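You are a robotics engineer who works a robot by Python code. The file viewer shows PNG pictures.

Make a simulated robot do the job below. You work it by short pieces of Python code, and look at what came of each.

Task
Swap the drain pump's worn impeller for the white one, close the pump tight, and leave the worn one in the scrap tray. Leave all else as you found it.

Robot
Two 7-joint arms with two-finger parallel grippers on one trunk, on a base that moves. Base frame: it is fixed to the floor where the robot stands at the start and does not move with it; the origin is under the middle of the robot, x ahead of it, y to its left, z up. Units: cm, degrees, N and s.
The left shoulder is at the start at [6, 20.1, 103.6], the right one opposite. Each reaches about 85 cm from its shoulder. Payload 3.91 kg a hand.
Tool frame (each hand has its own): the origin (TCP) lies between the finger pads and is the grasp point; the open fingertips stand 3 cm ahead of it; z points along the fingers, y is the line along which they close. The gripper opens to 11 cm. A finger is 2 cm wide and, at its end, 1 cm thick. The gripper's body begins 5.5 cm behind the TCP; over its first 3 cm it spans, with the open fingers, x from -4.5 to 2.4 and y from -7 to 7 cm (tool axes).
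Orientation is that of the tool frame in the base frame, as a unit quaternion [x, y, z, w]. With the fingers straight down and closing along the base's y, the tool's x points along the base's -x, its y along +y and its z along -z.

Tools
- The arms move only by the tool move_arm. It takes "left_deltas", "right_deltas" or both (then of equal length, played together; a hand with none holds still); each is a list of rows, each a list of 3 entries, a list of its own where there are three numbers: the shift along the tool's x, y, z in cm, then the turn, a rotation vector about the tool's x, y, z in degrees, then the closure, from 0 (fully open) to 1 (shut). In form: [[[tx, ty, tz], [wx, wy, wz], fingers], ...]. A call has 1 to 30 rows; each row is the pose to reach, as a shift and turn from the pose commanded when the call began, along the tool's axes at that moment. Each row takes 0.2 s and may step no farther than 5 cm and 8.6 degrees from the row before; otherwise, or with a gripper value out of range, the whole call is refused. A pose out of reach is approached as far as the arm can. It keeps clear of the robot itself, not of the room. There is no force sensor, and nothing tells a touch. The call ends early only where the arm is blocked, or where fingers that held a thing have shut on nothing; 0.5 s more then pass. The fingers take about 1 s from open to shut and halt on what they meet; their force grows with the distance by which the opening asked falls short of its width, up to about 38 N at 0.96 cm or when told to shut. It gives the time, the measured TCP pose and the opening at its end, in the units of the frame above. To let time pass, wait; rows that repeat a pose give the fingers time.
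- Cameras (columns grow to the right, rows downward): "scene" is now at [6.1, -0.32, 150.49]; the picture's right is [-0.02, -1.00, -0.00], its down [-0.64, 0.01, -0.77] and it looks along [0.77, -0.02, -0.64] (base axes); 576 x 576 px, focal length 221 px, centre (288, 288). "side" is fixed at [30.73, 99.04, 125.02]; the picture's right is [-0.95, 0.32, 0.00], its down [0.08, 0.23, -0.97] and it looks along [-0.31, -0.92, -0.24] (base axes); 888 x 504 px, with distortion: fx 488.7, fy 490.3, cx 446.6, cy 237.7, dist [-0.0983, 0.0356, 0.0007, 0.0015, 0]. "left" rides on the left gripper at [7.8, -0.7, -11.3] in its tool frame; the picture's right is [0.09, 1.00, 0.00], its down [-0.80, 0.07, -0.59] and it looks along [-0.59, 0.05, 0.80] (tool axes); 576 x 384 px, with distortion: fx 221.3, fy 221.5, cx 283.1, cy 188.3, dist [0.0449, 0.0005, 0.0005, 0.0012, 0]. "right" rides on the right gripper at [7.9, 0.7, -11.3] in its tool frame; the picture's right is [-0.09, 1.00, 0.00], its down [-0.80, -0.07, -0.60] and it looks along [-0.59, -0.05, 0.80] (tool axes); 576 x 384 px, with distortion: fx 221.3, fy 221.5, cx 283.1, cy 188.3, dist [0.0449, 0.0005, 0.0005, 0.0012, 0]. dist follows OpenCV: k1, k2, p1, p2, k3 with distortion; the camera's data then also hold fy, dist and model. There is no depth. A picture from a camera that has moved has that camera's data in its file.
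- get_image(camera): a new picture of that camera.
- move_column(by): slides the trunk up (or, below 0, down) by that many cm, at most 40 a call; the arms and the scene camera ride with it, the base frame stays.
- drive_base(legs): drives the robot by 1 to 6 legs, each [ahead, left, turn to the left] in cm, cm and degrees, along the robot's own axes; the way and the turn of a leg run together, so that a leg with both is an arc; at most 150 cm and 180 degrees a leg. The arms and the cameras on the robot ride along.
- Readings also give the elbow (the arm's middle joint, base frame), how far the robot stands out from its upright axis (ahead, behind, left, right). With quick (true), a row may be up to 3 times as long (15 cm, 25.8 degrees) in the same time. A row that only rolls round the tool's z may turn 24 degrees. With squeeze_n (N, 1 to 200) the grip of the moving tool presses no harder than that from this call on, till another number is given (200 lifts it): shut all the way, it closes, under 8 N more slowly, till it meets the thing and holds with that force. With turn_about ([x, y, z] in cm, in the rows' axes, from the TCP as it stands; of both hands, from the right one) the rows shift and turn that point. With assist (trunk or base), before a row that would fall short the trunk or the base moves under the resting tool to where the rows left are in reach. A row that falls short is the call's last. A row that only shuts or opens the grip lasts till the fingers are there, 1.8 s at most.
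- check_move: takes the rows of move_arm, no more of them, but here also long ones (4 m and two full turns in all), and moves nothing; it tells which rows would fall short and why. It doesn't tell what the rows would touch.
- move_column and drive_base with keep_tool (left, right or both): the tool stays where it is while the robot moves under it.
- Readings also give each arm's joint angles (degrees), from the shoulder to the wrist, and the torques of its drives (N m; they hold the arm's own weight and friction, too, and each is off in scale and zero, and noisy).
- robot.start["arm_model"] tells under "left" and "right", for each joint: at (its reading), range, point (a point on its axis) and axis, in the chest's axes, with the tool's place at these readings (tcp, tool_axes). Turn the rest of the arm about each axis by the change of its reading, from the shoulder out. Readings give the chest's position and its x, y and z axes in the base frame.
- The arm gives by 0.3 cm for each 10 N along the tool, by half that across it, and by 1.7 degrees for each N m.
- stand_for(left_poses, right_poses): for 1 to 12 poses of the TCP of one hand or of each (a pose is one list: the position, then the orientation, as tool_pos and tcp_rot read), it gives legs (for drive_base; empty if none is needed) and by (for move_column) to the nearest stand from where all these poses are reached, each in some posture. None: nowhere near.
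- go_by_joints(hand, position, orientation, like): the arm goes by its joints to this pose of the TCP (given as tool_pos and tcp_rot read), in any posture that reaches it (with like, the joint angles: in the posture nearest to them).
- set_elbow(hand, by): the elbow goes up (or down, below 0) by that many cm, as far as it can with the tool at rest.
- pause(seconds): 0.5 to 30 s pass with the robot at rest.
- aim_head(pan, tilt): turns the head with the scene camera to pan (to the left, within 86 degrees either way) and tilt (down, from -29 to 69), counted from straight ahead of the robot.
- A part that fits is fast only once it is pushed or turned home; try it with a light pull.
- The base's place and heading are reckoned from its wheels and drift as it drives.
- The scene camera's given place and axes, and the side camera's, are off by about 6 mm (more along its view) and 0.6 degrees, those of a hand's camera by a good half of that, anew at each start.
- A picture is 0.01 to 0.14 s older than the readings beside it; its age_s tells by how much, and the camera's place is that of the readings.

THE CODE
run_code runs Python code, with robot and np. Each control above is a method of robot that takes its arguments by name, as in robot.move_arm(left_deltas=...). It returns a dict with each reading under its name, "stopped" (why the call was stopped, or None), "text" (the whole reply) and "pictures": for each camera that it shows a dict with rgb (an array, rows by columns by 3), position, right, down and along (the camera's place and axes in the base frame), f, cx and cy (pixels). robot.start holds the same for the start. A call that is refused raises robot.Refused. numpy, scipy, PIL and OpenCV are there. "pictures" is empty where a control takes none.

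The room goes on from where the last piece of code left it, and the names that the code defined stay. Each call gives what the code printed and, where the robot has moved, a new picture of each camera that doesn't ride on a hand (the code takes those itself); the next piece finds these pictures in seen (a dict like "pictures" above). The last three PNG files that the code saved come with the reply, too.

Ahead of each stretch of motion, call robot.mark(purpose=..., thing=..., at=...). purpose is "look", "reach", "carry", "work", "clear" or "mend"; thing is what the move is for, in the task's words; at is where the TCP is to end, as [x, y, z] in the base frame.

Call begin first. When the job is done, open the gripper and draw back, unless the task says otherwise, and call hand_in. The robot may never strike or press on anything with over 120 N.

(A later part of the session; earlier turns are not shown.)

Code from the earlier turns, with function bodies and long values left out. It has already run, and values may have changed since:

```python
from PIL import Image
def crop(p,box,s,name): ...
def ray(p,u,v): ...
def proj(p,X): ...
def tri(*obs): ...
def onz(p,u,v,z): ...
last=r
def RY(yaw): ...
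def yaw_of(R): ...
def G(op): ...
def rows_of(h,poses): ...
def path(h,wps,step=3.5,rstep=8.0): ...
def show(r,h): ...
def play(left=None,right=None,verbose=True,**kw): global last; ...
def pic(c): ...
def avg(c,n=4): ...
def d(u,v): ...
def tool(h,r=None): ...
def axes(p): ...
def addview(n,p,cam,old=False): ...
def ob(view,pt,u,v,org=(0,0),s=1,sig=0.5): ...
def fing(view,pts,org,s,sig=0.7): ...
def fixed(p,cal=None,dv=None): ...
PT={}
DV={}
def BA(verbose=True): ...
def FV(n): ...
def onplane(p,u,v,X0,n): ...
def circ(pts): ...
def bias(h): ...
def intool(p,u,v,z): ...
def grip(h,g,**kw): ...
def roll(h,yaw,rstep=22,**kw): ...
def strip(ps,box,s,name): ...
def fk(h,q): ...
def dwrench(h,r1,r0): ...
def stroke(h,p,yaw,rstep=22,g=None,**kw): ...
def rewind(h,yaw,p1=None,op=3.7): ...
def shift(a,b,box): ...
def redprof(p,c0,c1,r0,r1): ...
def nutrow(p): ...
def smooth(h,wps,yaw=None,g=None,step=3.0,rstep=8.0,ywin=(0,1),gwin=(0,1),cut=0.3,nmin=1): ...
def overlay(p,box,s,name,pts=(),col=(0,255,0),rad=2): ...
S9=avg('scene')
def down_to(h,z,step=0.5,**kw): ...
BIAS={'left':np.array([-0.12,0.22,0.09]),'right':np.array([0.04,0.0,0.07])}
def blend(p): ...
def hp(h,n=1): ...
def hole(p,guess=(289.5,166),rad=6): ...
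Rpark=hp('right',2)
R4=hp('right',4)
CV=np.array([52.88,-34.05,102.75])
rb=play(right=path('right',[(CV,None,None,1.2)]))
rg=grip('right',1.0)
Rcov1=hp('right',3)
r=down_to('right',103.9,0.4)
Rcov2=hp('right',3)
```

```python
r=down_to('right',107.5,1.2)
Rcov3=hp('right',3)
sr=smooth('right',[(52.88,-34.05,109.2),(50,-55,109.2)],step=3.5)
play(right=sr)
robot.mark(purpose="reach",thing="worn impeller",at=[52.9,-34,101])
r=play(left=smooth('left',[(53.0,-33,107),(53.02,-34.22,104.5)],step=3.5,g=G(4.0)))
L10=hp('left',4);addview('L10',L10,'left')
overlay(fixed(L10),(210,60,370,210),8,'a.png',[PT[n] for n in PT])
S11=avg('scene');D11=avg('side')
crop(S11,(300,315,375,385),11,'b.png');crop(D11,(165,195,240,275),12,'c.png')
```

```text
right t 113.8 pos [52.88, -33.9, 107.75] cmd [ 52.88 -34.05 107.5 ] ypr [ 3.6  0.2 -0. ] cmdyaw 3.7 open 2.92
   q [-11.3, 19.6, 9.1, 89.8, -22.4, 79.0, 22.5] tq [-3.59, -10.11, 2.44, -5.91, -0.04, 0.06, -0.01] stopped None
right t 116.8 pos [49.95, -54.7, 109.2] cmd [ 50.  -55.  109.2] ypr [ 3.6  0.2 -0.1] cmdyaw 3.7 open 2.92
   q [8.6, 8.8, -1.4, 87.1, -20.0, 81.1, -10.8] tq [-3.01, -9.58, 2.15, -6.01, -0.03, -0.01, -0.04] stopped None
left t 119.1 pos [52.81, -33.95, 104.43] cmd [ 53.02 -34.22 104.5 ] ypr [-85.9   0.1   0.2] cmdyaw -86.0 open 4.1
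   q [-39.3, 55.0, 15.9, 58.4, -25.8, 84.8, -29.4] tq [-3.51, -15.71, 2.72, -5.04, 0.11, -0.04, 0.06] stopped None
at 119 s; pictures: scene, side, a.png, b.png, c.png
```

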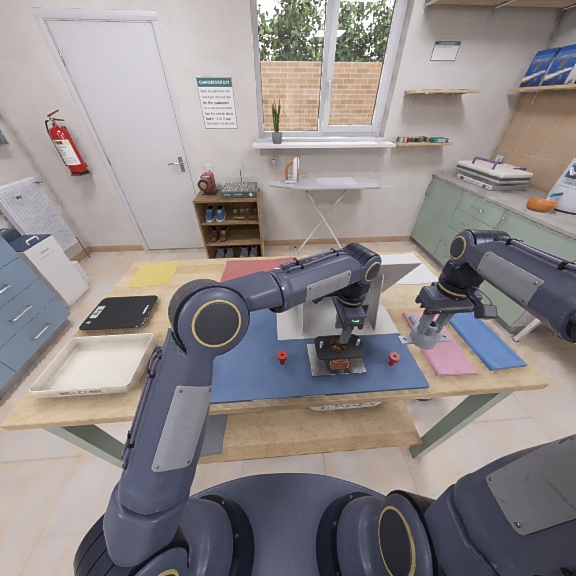

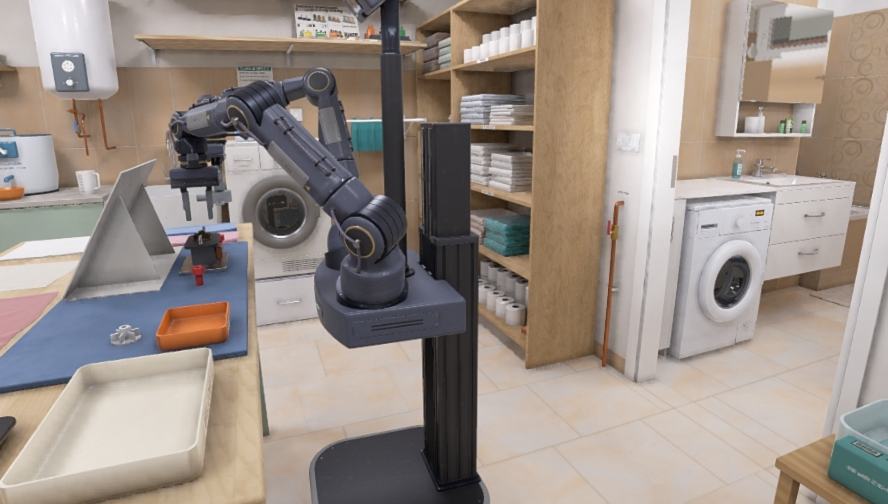

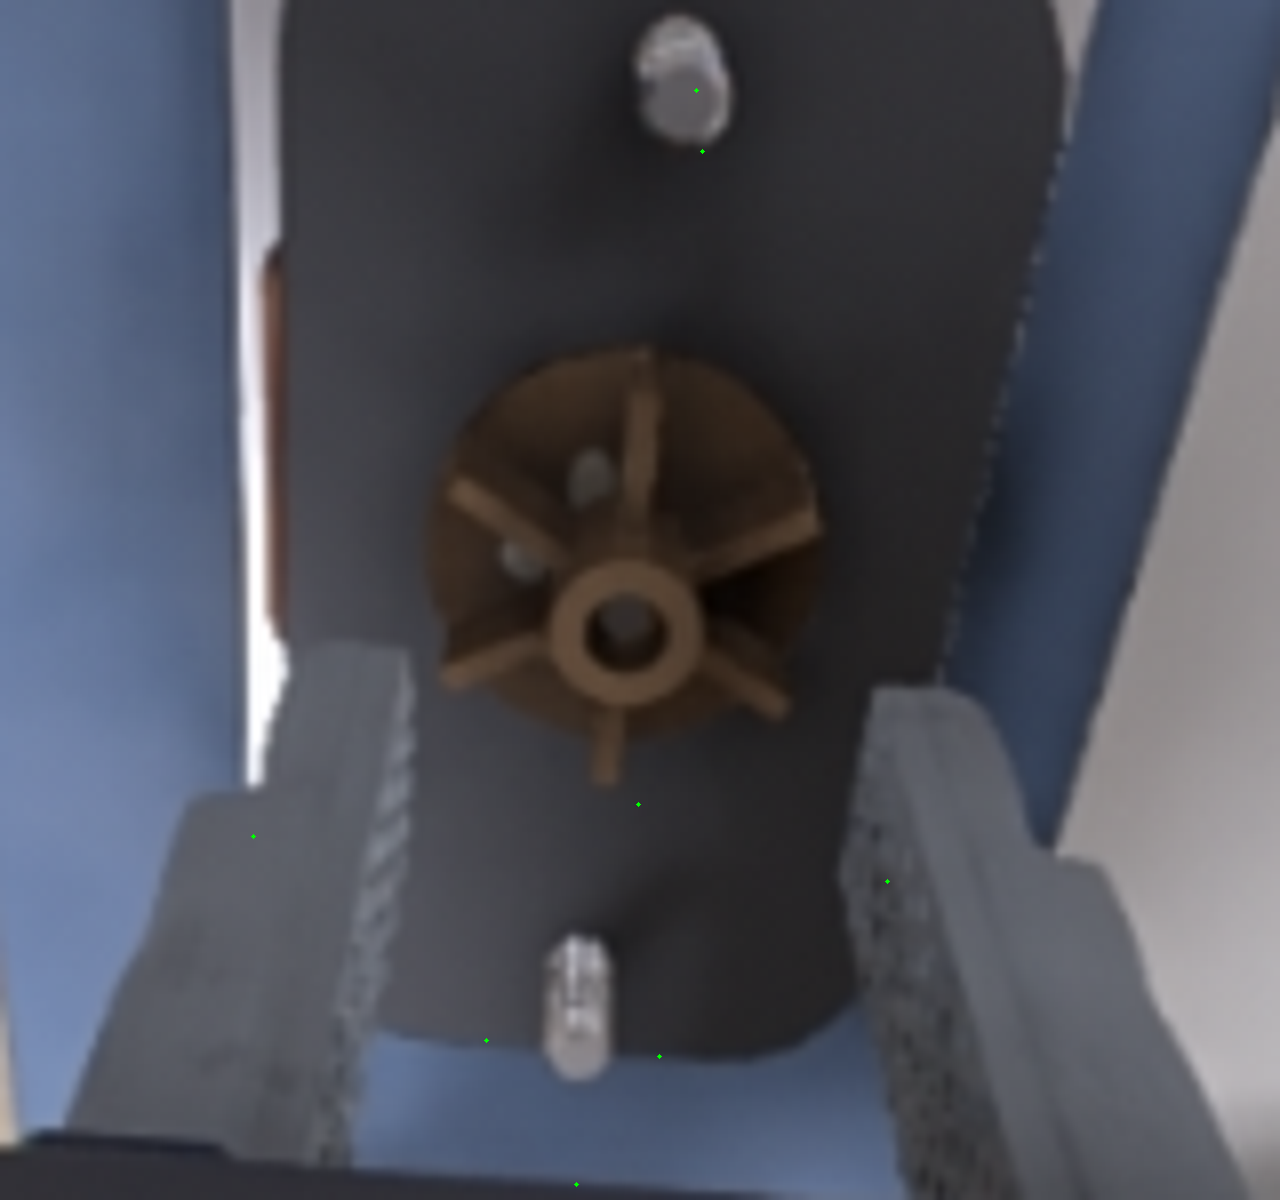

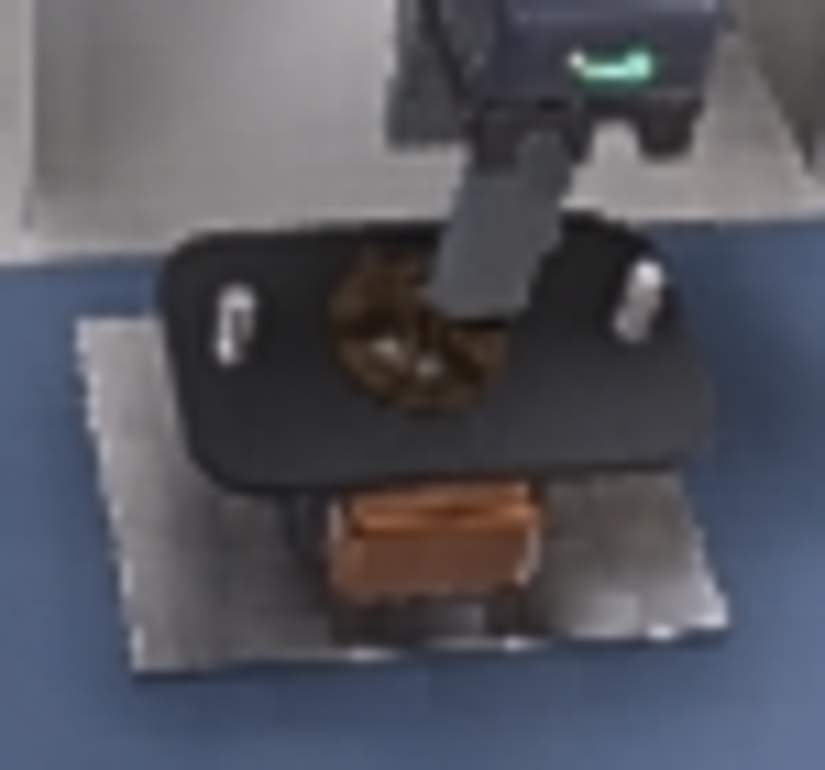

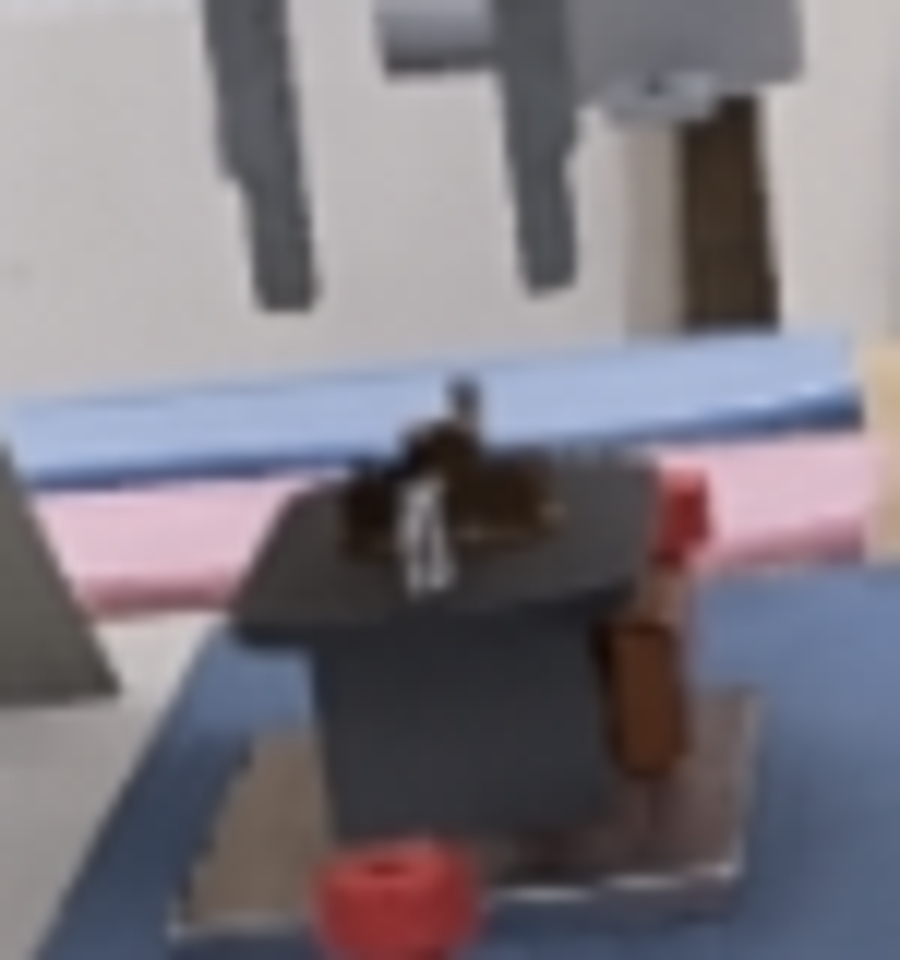

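```python
ob('L10','studL',683,100,(210,60),8,0.4);ob('L10','studR',578,1057,(210,60),8,0.4)
ob('D','studL',421,487,(165,195),12);ob('D','studR',462,383,(165,195),12)
ob('L10','hub0',627,633,(210,60),8,0.4);ob('D','hub0',441,433,(165,195),12)
BA(False)
for n in('studL','studR','hub0','inlet'): print(n,PT[n].round(2))
print(DV['L10'].round(2))
F=FV('L10')
for z in(98.2,98.4,98.6,98.8): print('hub',z,circ([onz(F,210+u/8,60+v/8,z) for u,v in[(550,632),(628,559),(704,634),(626,707)]]),circ([onz(F,210+u/8,60+v/8,z) for u,v in[(583,632),(628,590),(671,634),(626,675)]]))
for z in(97.2,97.4,97.6,97.8): print('vanes',z,circ([onz(F,210+u/8,60+v/8,z) for u,v in[(451,487),(645,393),(819,520),(786,712),(605,786),(441,677)]]))
for z in(96.0,96.2,96.4): print('disc',z,circ([onz(F,210+u/8,60+v/8,z) for u,v in[(425,550),(520,378),(600,350),(760,402),(826,570),(670,735),(540,725)]]))
```

```text
studL [ 52.55 -28.98  98.18]
studR [ 53.23 -39.85  98.14]
hub0 [ 52.88 -34.04  98.26]
inlet [ 52.9  -34.01 102.16]
[ 0.03  0.05 -0.01  0.03 -0.02 -0.06]
hub 98.2 (array([ 52.89, -34.09]), np.float64(0.84), 0.011) (array([ 52.89, -34.07]), np.float64(0.48), 0.005)
hub 98.4 (array([ 52.87, -34.01]), np.float64(0.83), 0.008) (array([ 52.88, -33.98]), np.float64(0.47), 0.006)
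hub 98.6 (array([ 52.86, -33.92]), np.float64(0.82), 0.006) (array([ 52.86, -33.9 ]), np.float64(0.47), 0.005)
hub 98.8 (array([ 52.84, -33.83]), np.float64(0.81), 0.01) (array([ 52.84, -33.81]), np.float64(0.46), 0.006)
vanes 97.2 (array([ 52.9 , -34.16]), np.float64(2.31), 0.005)
vanes 97.4 (array([ 52.88, -34.07]), np.float64(2.29), 0.004)
vanes 97.6 (array([ 52.86, -33.99]), np.float64(2.26), 0.009)
vanes 97.8 (array([ 52.85, -33.91]), np.float64(2.24), 0.005)
disc 96.0 (array([ 52.89, -34.12]), np.float64(2.37), 0.018)
disc 96.2 (array([ 52.87, -34.04]), np.float64(2.34), 0.017)
disc 96.4 (array([ 52.86, -33.96]), np.float64(2.32), 0.015)
at 119 s; pictures: none, as the robot has not moved
```

```python
HB=np.array([52.98,-34.28,100.58])
robot.mark(purpose="reach",thing="worn impeller",at=list(HB))
rb=play(left=path('left',[(HB,None,G(3.2),1.0)]))
L11=hp('left',4);addview('L11',L11,'left')
rg=grip('left',1.0);print(dwrench('left',rg,rb))
L12=hp('left',4)
robot.mark(purpose="work",thing="worn impeller",at=[52.9,-34.1,103.5])
r=down_to('left',101.1,0.2);print(dwrench('left',r,rb))
L13=hp('left',4)
strip([L11,L12,L13],(235,75,345,210),5,'a.png')
D12=avg('side');print(shift(D11,D12,(205,245,230,272)));strip([D11,D12],(165,195,240,275),10,'b.png')
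```

```text
left t 120.2 pos [52.77, -34.11, 100.71] cmd [ 52.98 -34.28 100.58] ypr [-85.9   0.1   0.2] cmdyaw -86.0 open 3.36
   q [-38.4, 56.4, 15.3, 62.5, -26.4, 79.5, -28.4] tq [-3.34, -12.77, 2.21, -3.51, 0.21, 0.02, 0.07] stopped None
left t 121.2 pos [52.73, -34.16, 100.73] cmd [ 52.98 -34.28 100.58] ypr [-85.9  -0.1   0.2] cmdyaw -86.0 open 1.48
   q [-38.5, 56.4, 15.3, 62.5, -26.4, 79.4, -28.3] tq [-2.67, -12.42, 1.36, -3.35, -0.16, -0.09, 0.08] stopped None
[ 0.79  1.07 -1.6  -0.1  -0.23  0.01]
left t 122.1 pos [52.79, -34.11, 101.12] cmd [ 52.98 -34.28 101.1 ] ypr [-85.9   0.    0.3] cmdyaw -86.0 open 1.48
   q [-38.5, 56.3, 15.3, 62.1, -26.3, 80.0, -28.4] tq [-4.17, -15.21, 2.5, -5.13, 0.07, 0.18, 0.05] stopped None
[ 1.65 -1.55  5.73  0.54  0.3  -0.02]
(array([ 0.01, -0.02]), 0.998)
at 122 s; pictures: scene, side, a.png, b.png
```

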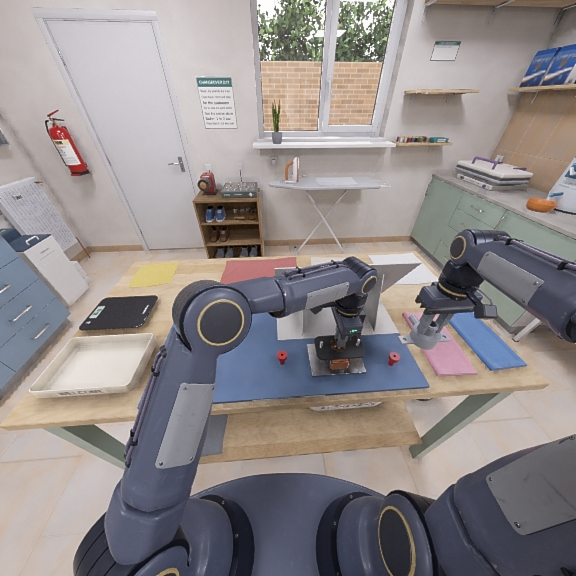

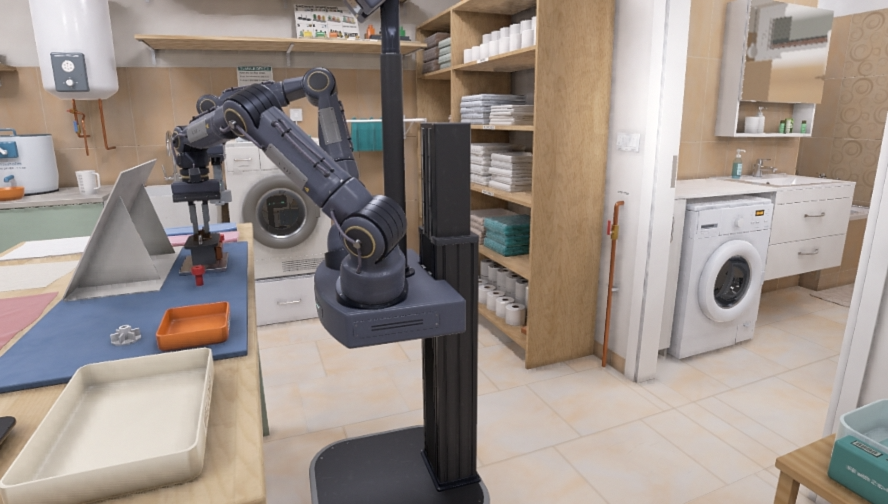

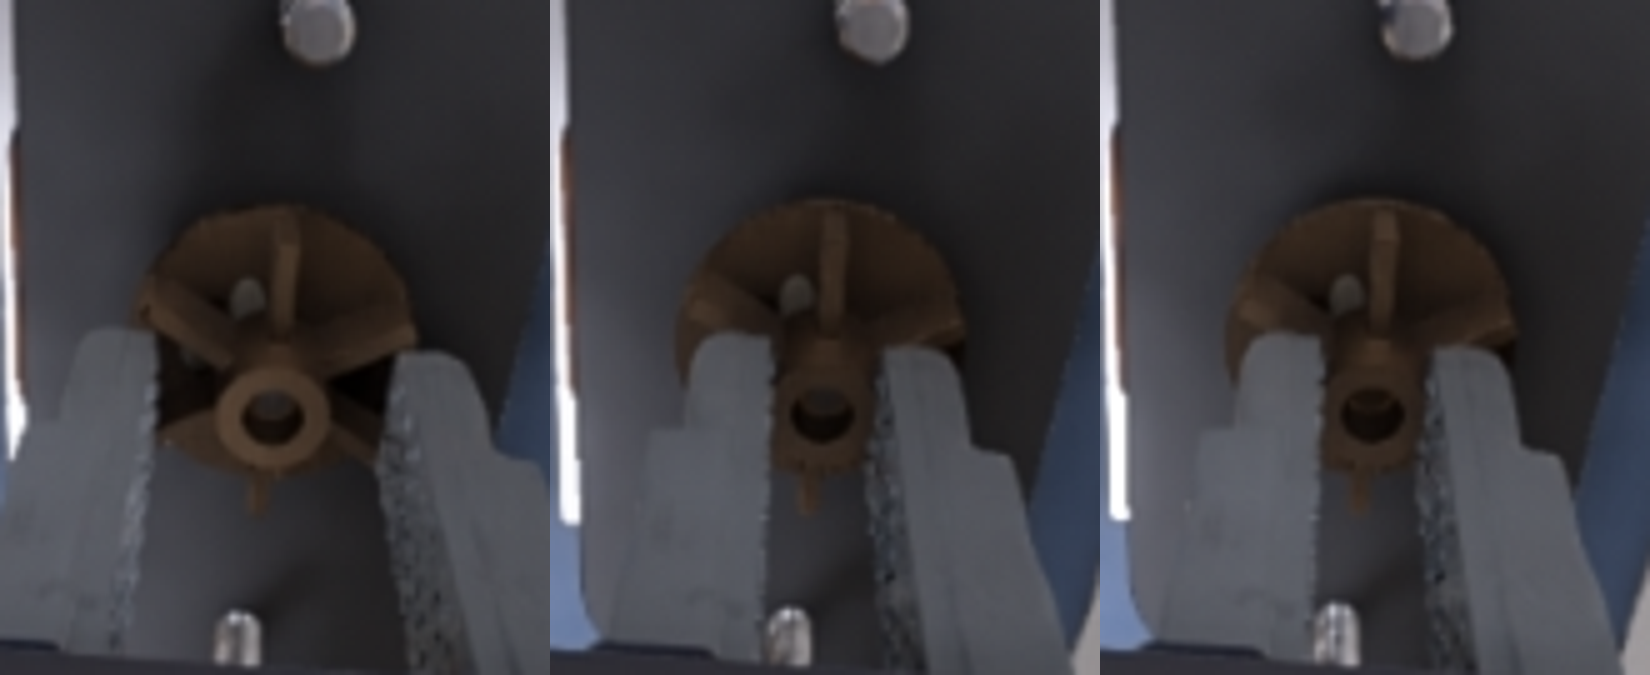

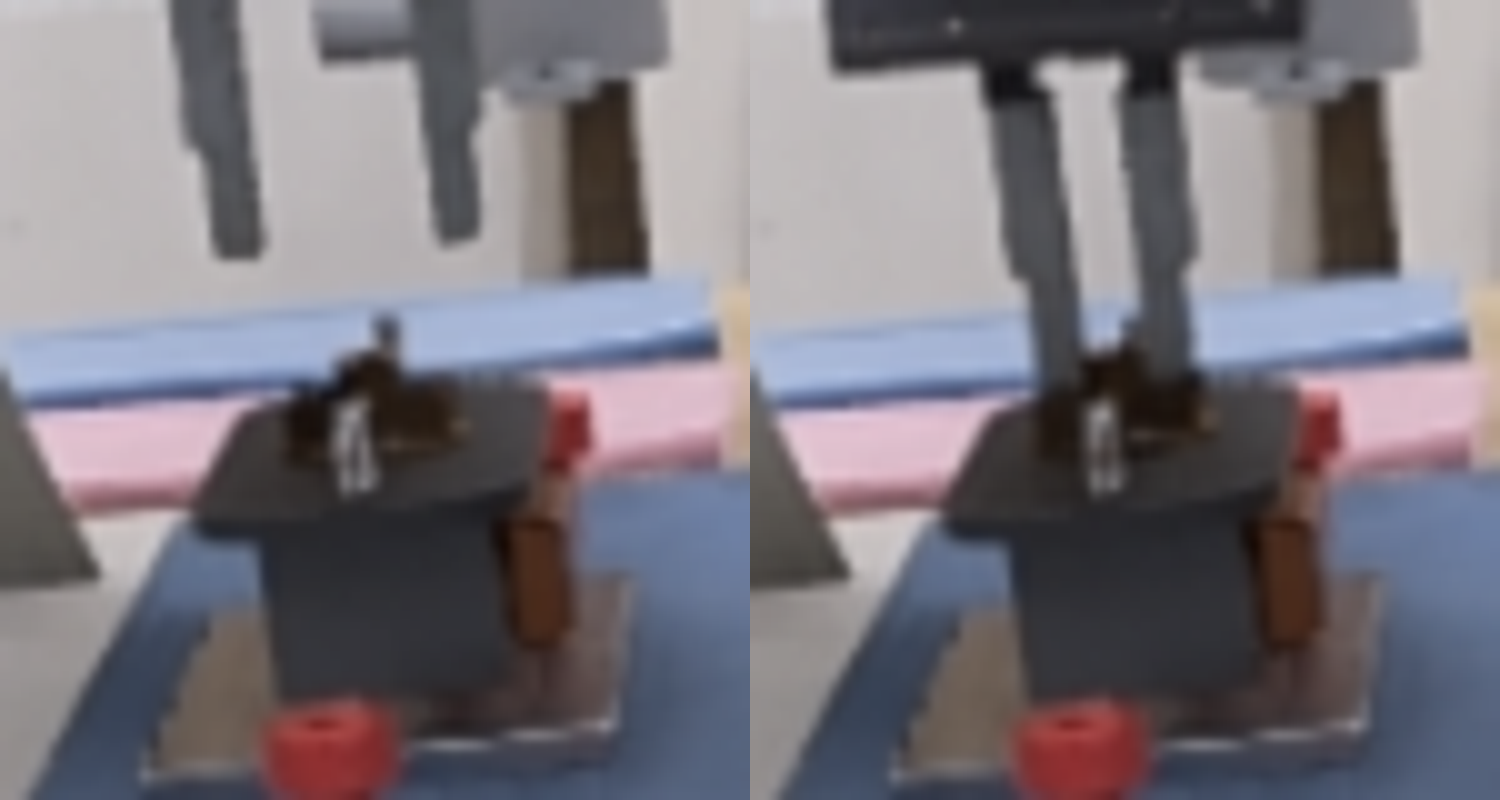

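```python
rpull=last
r=down_to('left',101.7,0.3);print(dwrench('left',r,rpull))
L14=hp('left',4)
assert dwrench('left',r,rpull)[2]<14
r=down_to('left',104.0,0.8);print(dwrench('left',r,rpull));rfreeHB=r
L15=hp('left',4)
strip([L13,L14,L15],(235,65,345,210),5,'a.png')
D13=avg('side');print(shift(D11,D13,(205,245,230,272)));strip([D12,D13],(165,195,240,275),10,'b.png')
S13=avg('scene');crop(S13,(300,315,375,385),11,'c.png')
```

```text
left t 122.8 pos [52.79, -34.06, 101.64] cmd [ 52.98 -34.28 101.7 ] ypr [-85.9   0.    0.3] cmdyaw -86.0 open 1.48
   q [-38.7, 56.1, 15.4, 61.4, -26.2, 80.9, -28.7] tq [-4.21, -15.73, 2.73, -5.51, 0.09, 0.15, 0.05] stopped None
[ 0.3  -0.23  1.16  0.    0.07 -0.  ]
left t 124.4 pos [52.76, -34.01, 104.0] cmd [ 52.98 -34.28 104.  ] ypr [-85.9   0.    0.3] cmdyaw -86.0 open 1.48
   q [-39.4, 55.1, 15.6, 58.9, -25.7, 84.3, -29.3] tq [-3.74, -15.83, 2.64, -5.2, 0.11, -0.01, 0.03] stopped None
[-1.17  2.25 -0.2  -0.65 -0.3  -0.02]
(array([ 0.02, -0.03]), 0.998)
at 124 s; pictures: scene, side, a.png, b.png, c.png
```

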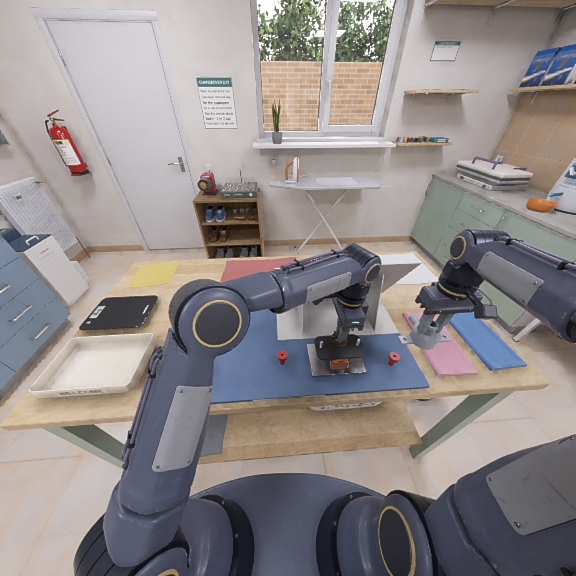

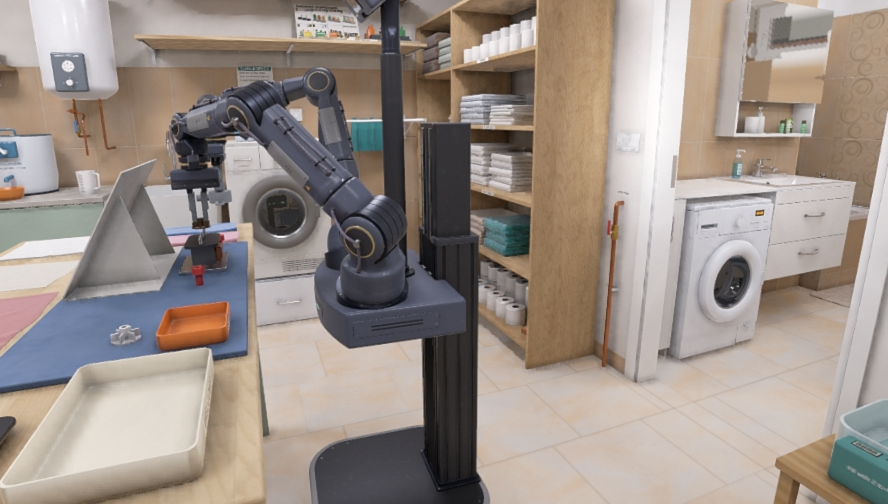

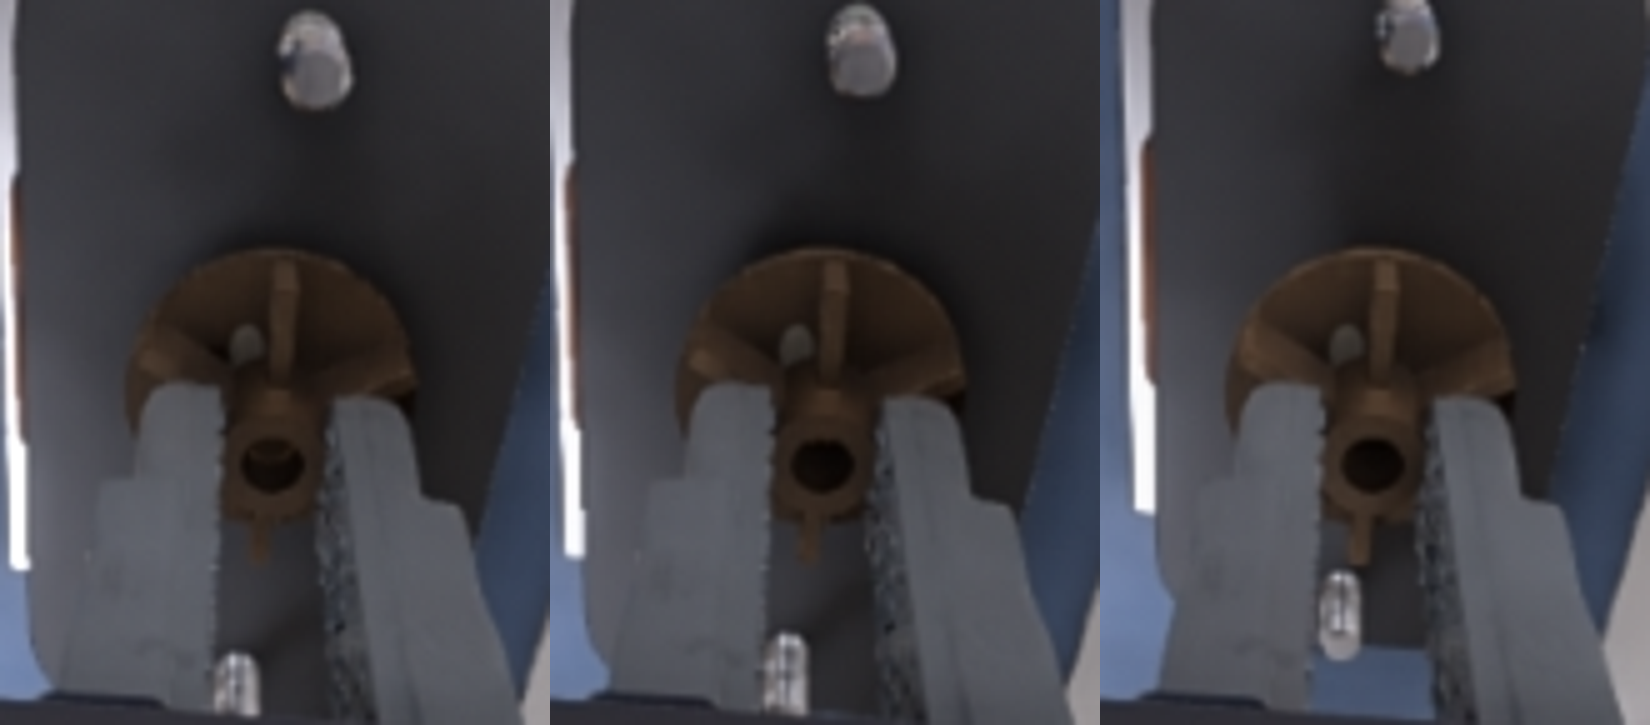

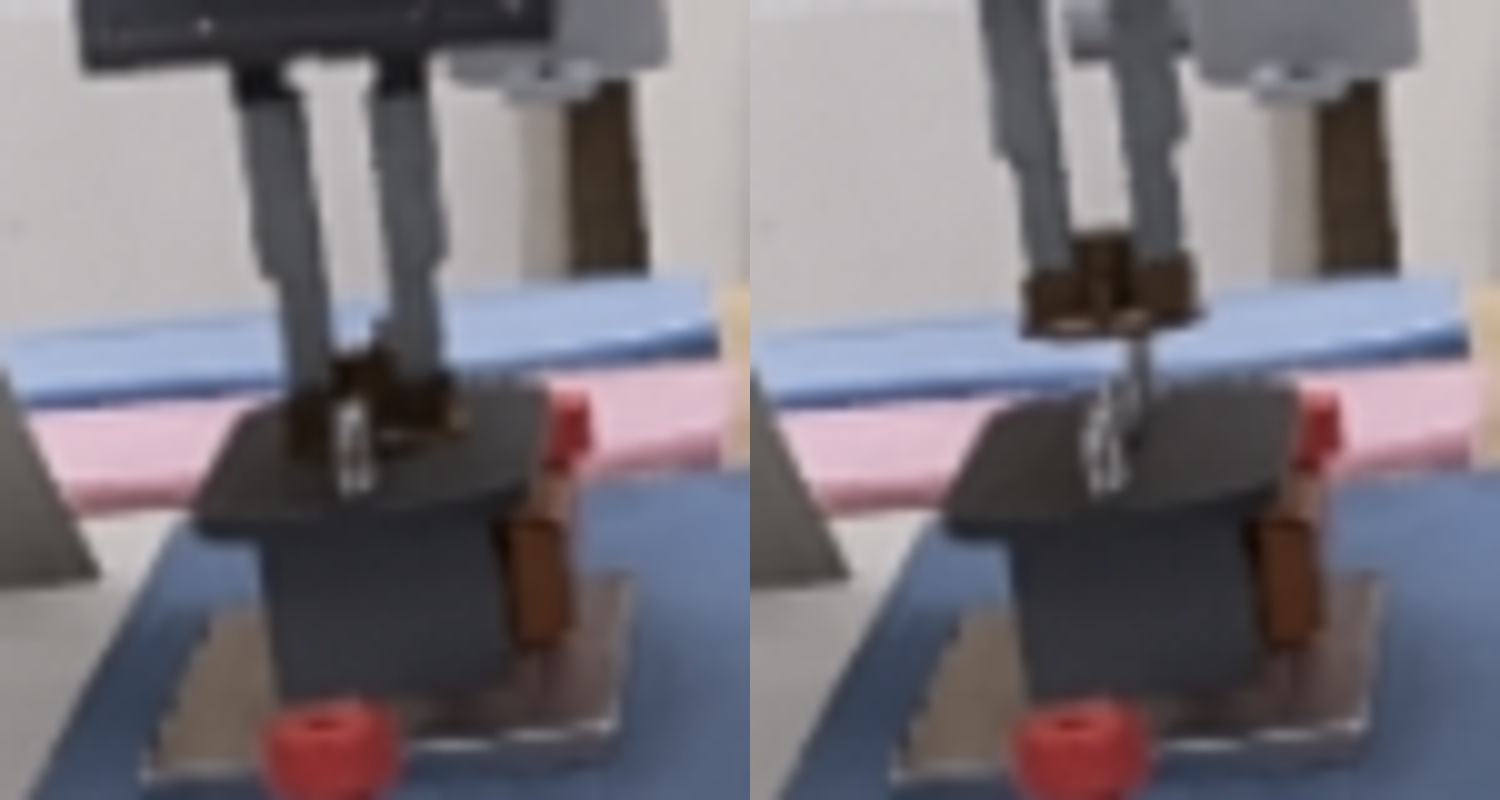

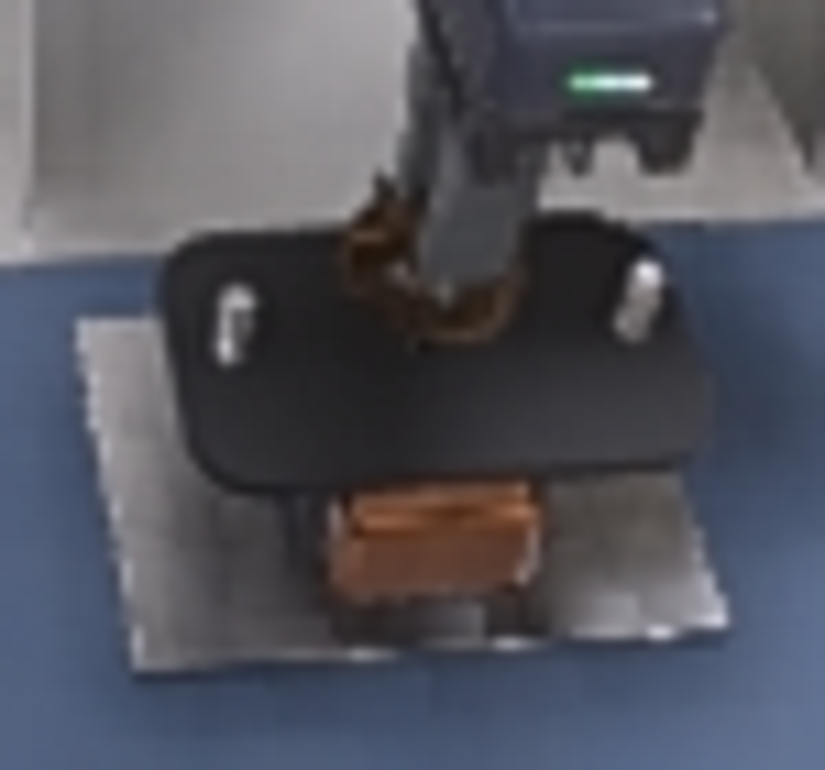

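```python
FS=fixed(S9)
cs=[onz(FS,130+u/5,280+v/5,91.7) for u,v in[(183,372),(395,362),(365,540)]];print(cs)
TC=(cs[0]+cs[2])/2;print(TC)
assert abs(TC[0]-48)<2 and abs(TC[1]-10.5)<2
robot.mark(purpose="carry",thing="worn impeller",at=[TC[0],TC[1],93.8])
rb=play(left=smooth('left',[(52.9,-34.0,106),(TC[0],TC[1]-1,103),(TC[0],TC[1],94.3)],step=4.6,cut=0.5))
for z in (93.9,93.68,93.48):
    r=down_to('left',z);w=dwrench('left',r,rb);print(w)
    if w[2]<-2.5: break
La=hp('left',3);crop(La,(0,0,576,384),2,'a.png')
S14=avg('scene');D14=avg('side');crop(S14,(300,315,375,385),11,'b.png');crop(D14,(165,195,240,275),10,'c.png')
```

```text
[array([53.33, 17.37, 91.7 ]), array([53.9 ,  4.69, 91.7 ]), array([42.83,  3.38, 91.7 ])]
[48.08  10.375 91.7  ]
left t 128.5 pos [47.94, 10.79, 94.44] cmd [48.08 10.38 94.3 ] ypr [-85.9   0.2  -0. ] cmdyaw -86.0 open 1.48
   q [8.6, 15.8, 1.7, 111.1, -25.8, 53.6, -77.5] tq [-2.82, -8.71, 2.43, -4.48, 0.02, 0.1, 0.09] stopped None
left t 129.0 pos [47.98, 10.68, 94.2] cmd [48.08 10.38 93.9 ] ypr [-85.9   0.2  -0. ] cmdyaw -86.0 open 1.48
   q [8.8, 16.1, 1.6, 111.2, -25.9, 53.1, -77.6] tq [-2.41, -8.81, 1.88, -3.47, 0.01, 0.02, 0.1] stopped None
[-4.04  0.56 -1.77 -0.1  -0.91  0.01]
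left t 129.4 pos [47.97, 10.67, 94.19] cmd [48.08 10.38 93.68] ypr [-86.    0.    0.2] cmdyaw -86.0 open 1.48
   q [8.8, 16.1, 1.6, 111.3, -26.0, 52.8, -77.4] tq [-1.76, -5.51, 1.63, -2.47, 0.1, -0.32, 0.11] stopped None
[  0.26  -0.27 -10.67  -0.09  -0.36   0.02]
at 129 s; pictures: scene, side, a.png, b.png, c.png
```

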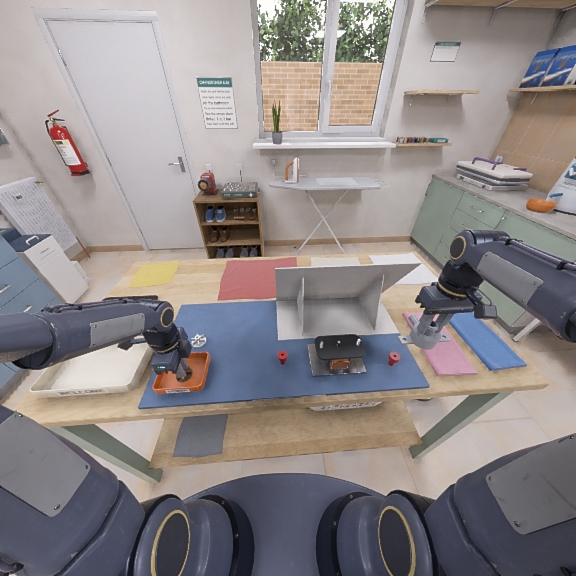

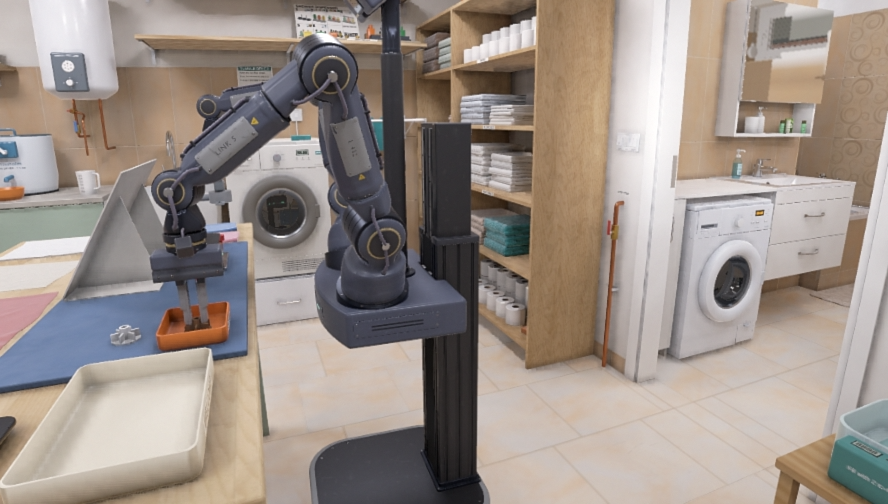

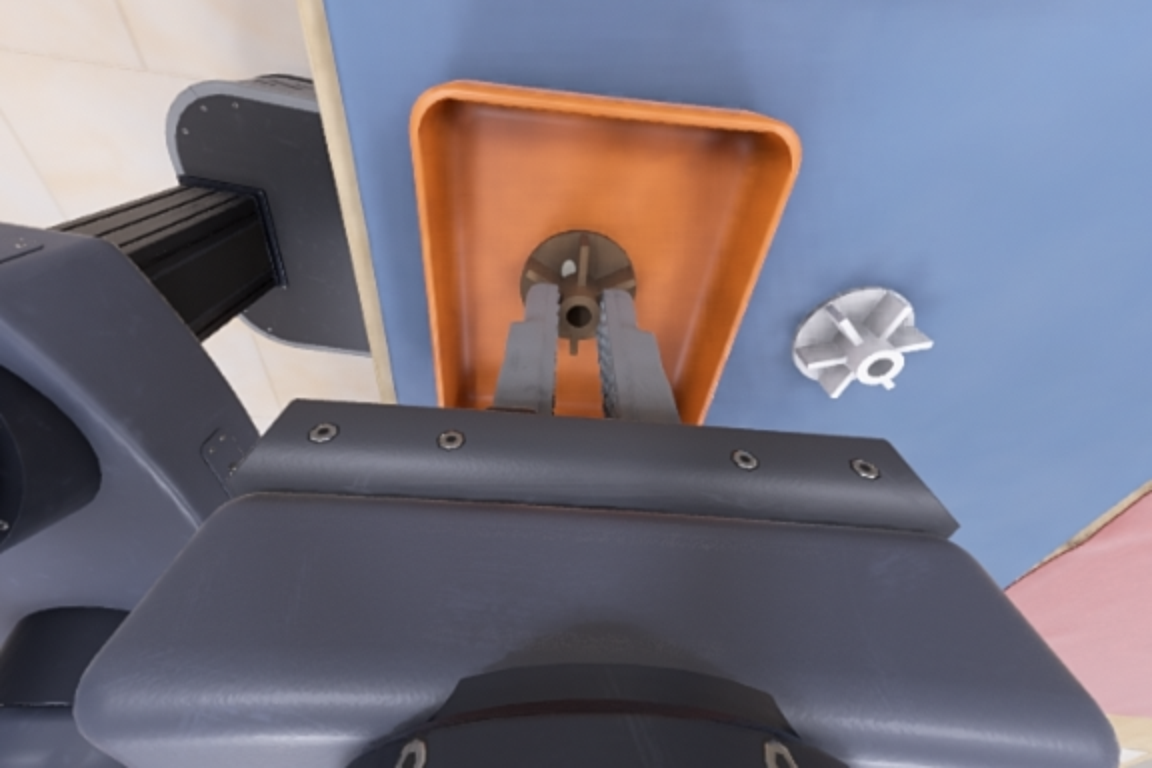

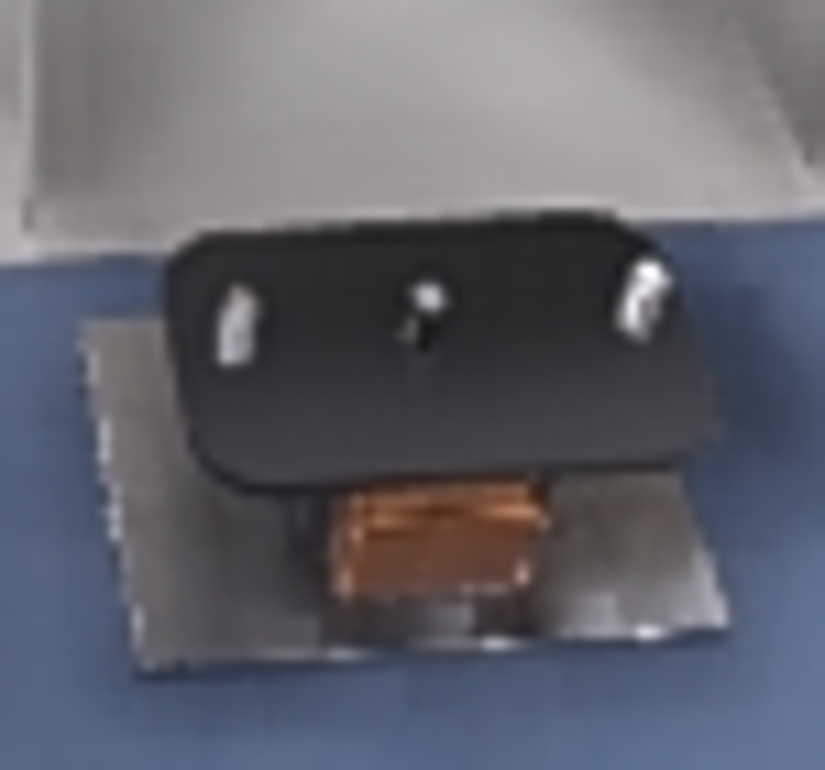

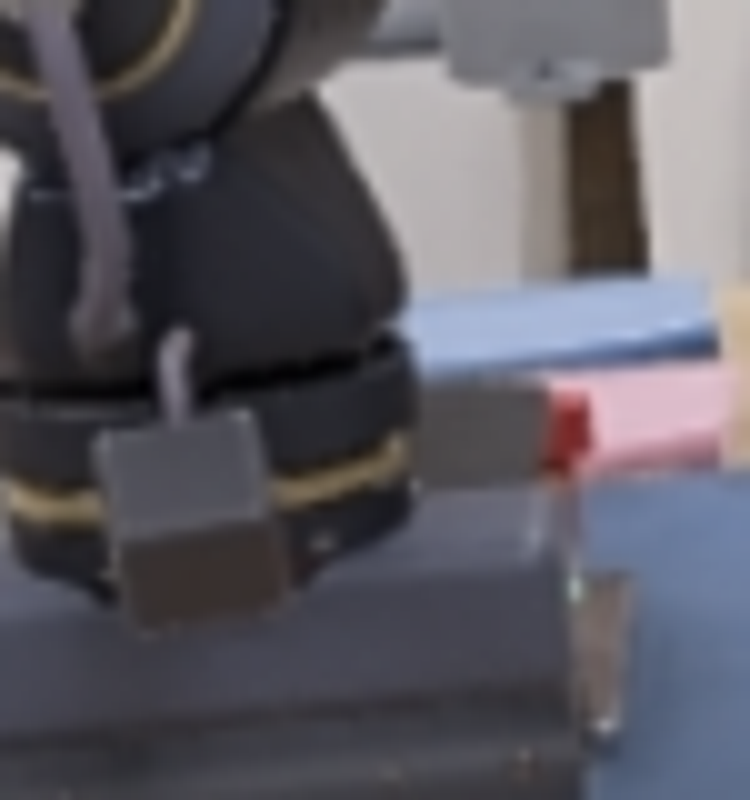

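```python
L16=La;addview('L16',L16,'left')
for z in(90.9,91.2,91.5): print(onz(fixed(L16),880/2,368/2,z))
W=onz(fixed(L16),880/2,368/2,91.25);Wc=W-BIAS['left']
robot.mark(purpose="clear",thing="worn impeller",at=[TC[0],TC[1],97])
p=np.array([TC[0],TC[1],93.97])
play(left=[(p,-86,1.0),(p,-86,G(3.2))])
robot.mark(purpose="reach",thing="white impeller",at=[W[0],W[1],93.5])
r=play(left=smooth('left',[(TC[0],TC[1],99),(Wc[0],Wc[1],99),(Wc[0],Wc[1],95.8)],step=3,cut=0.5))
L17=hp('left',4);addview('L17',L17,'left')
overlay(fixed(L17),(210,60,370,210),8,'a.png',[W])
D15=avg('side');crop(D15,(85,280,165,360),11,'b.png')
```

```text
[59.99 10.04 90.9 ]
[59.71 10.21 91.2 ]
[59.43 10.38 91.5 ]
left t 130.3 pos [47.81, 10.67, 94.22] cmd [48.08 10.38 93.97] ypr [-86.    0.    0.2] cmdyaw -86 open 3.18
   q [8.8, 15.9, 1.6, 111.6, -26.0, 52.8, -77.4] tq [-2.19, -8.23, 2.05, -3.84, 0.1, 0.15, 0.03] stopped None
left t 132.4 pos [59.51, 10.33, 95.98] cmd [59.78 10.01 95.8 ] ypr [-86.    0.1   0.1] cmdyaw -86.0 open 3.18
   q [6.5, 31.3, 3.1, 85.0, -24.3, 64.4, -79.1] tq [-4.2, -13.3, 2.6, -4.55, 0.05, -0.03, 0.07] stopped None
at 132 s; pictures: scene, side, a.png, b.png
```

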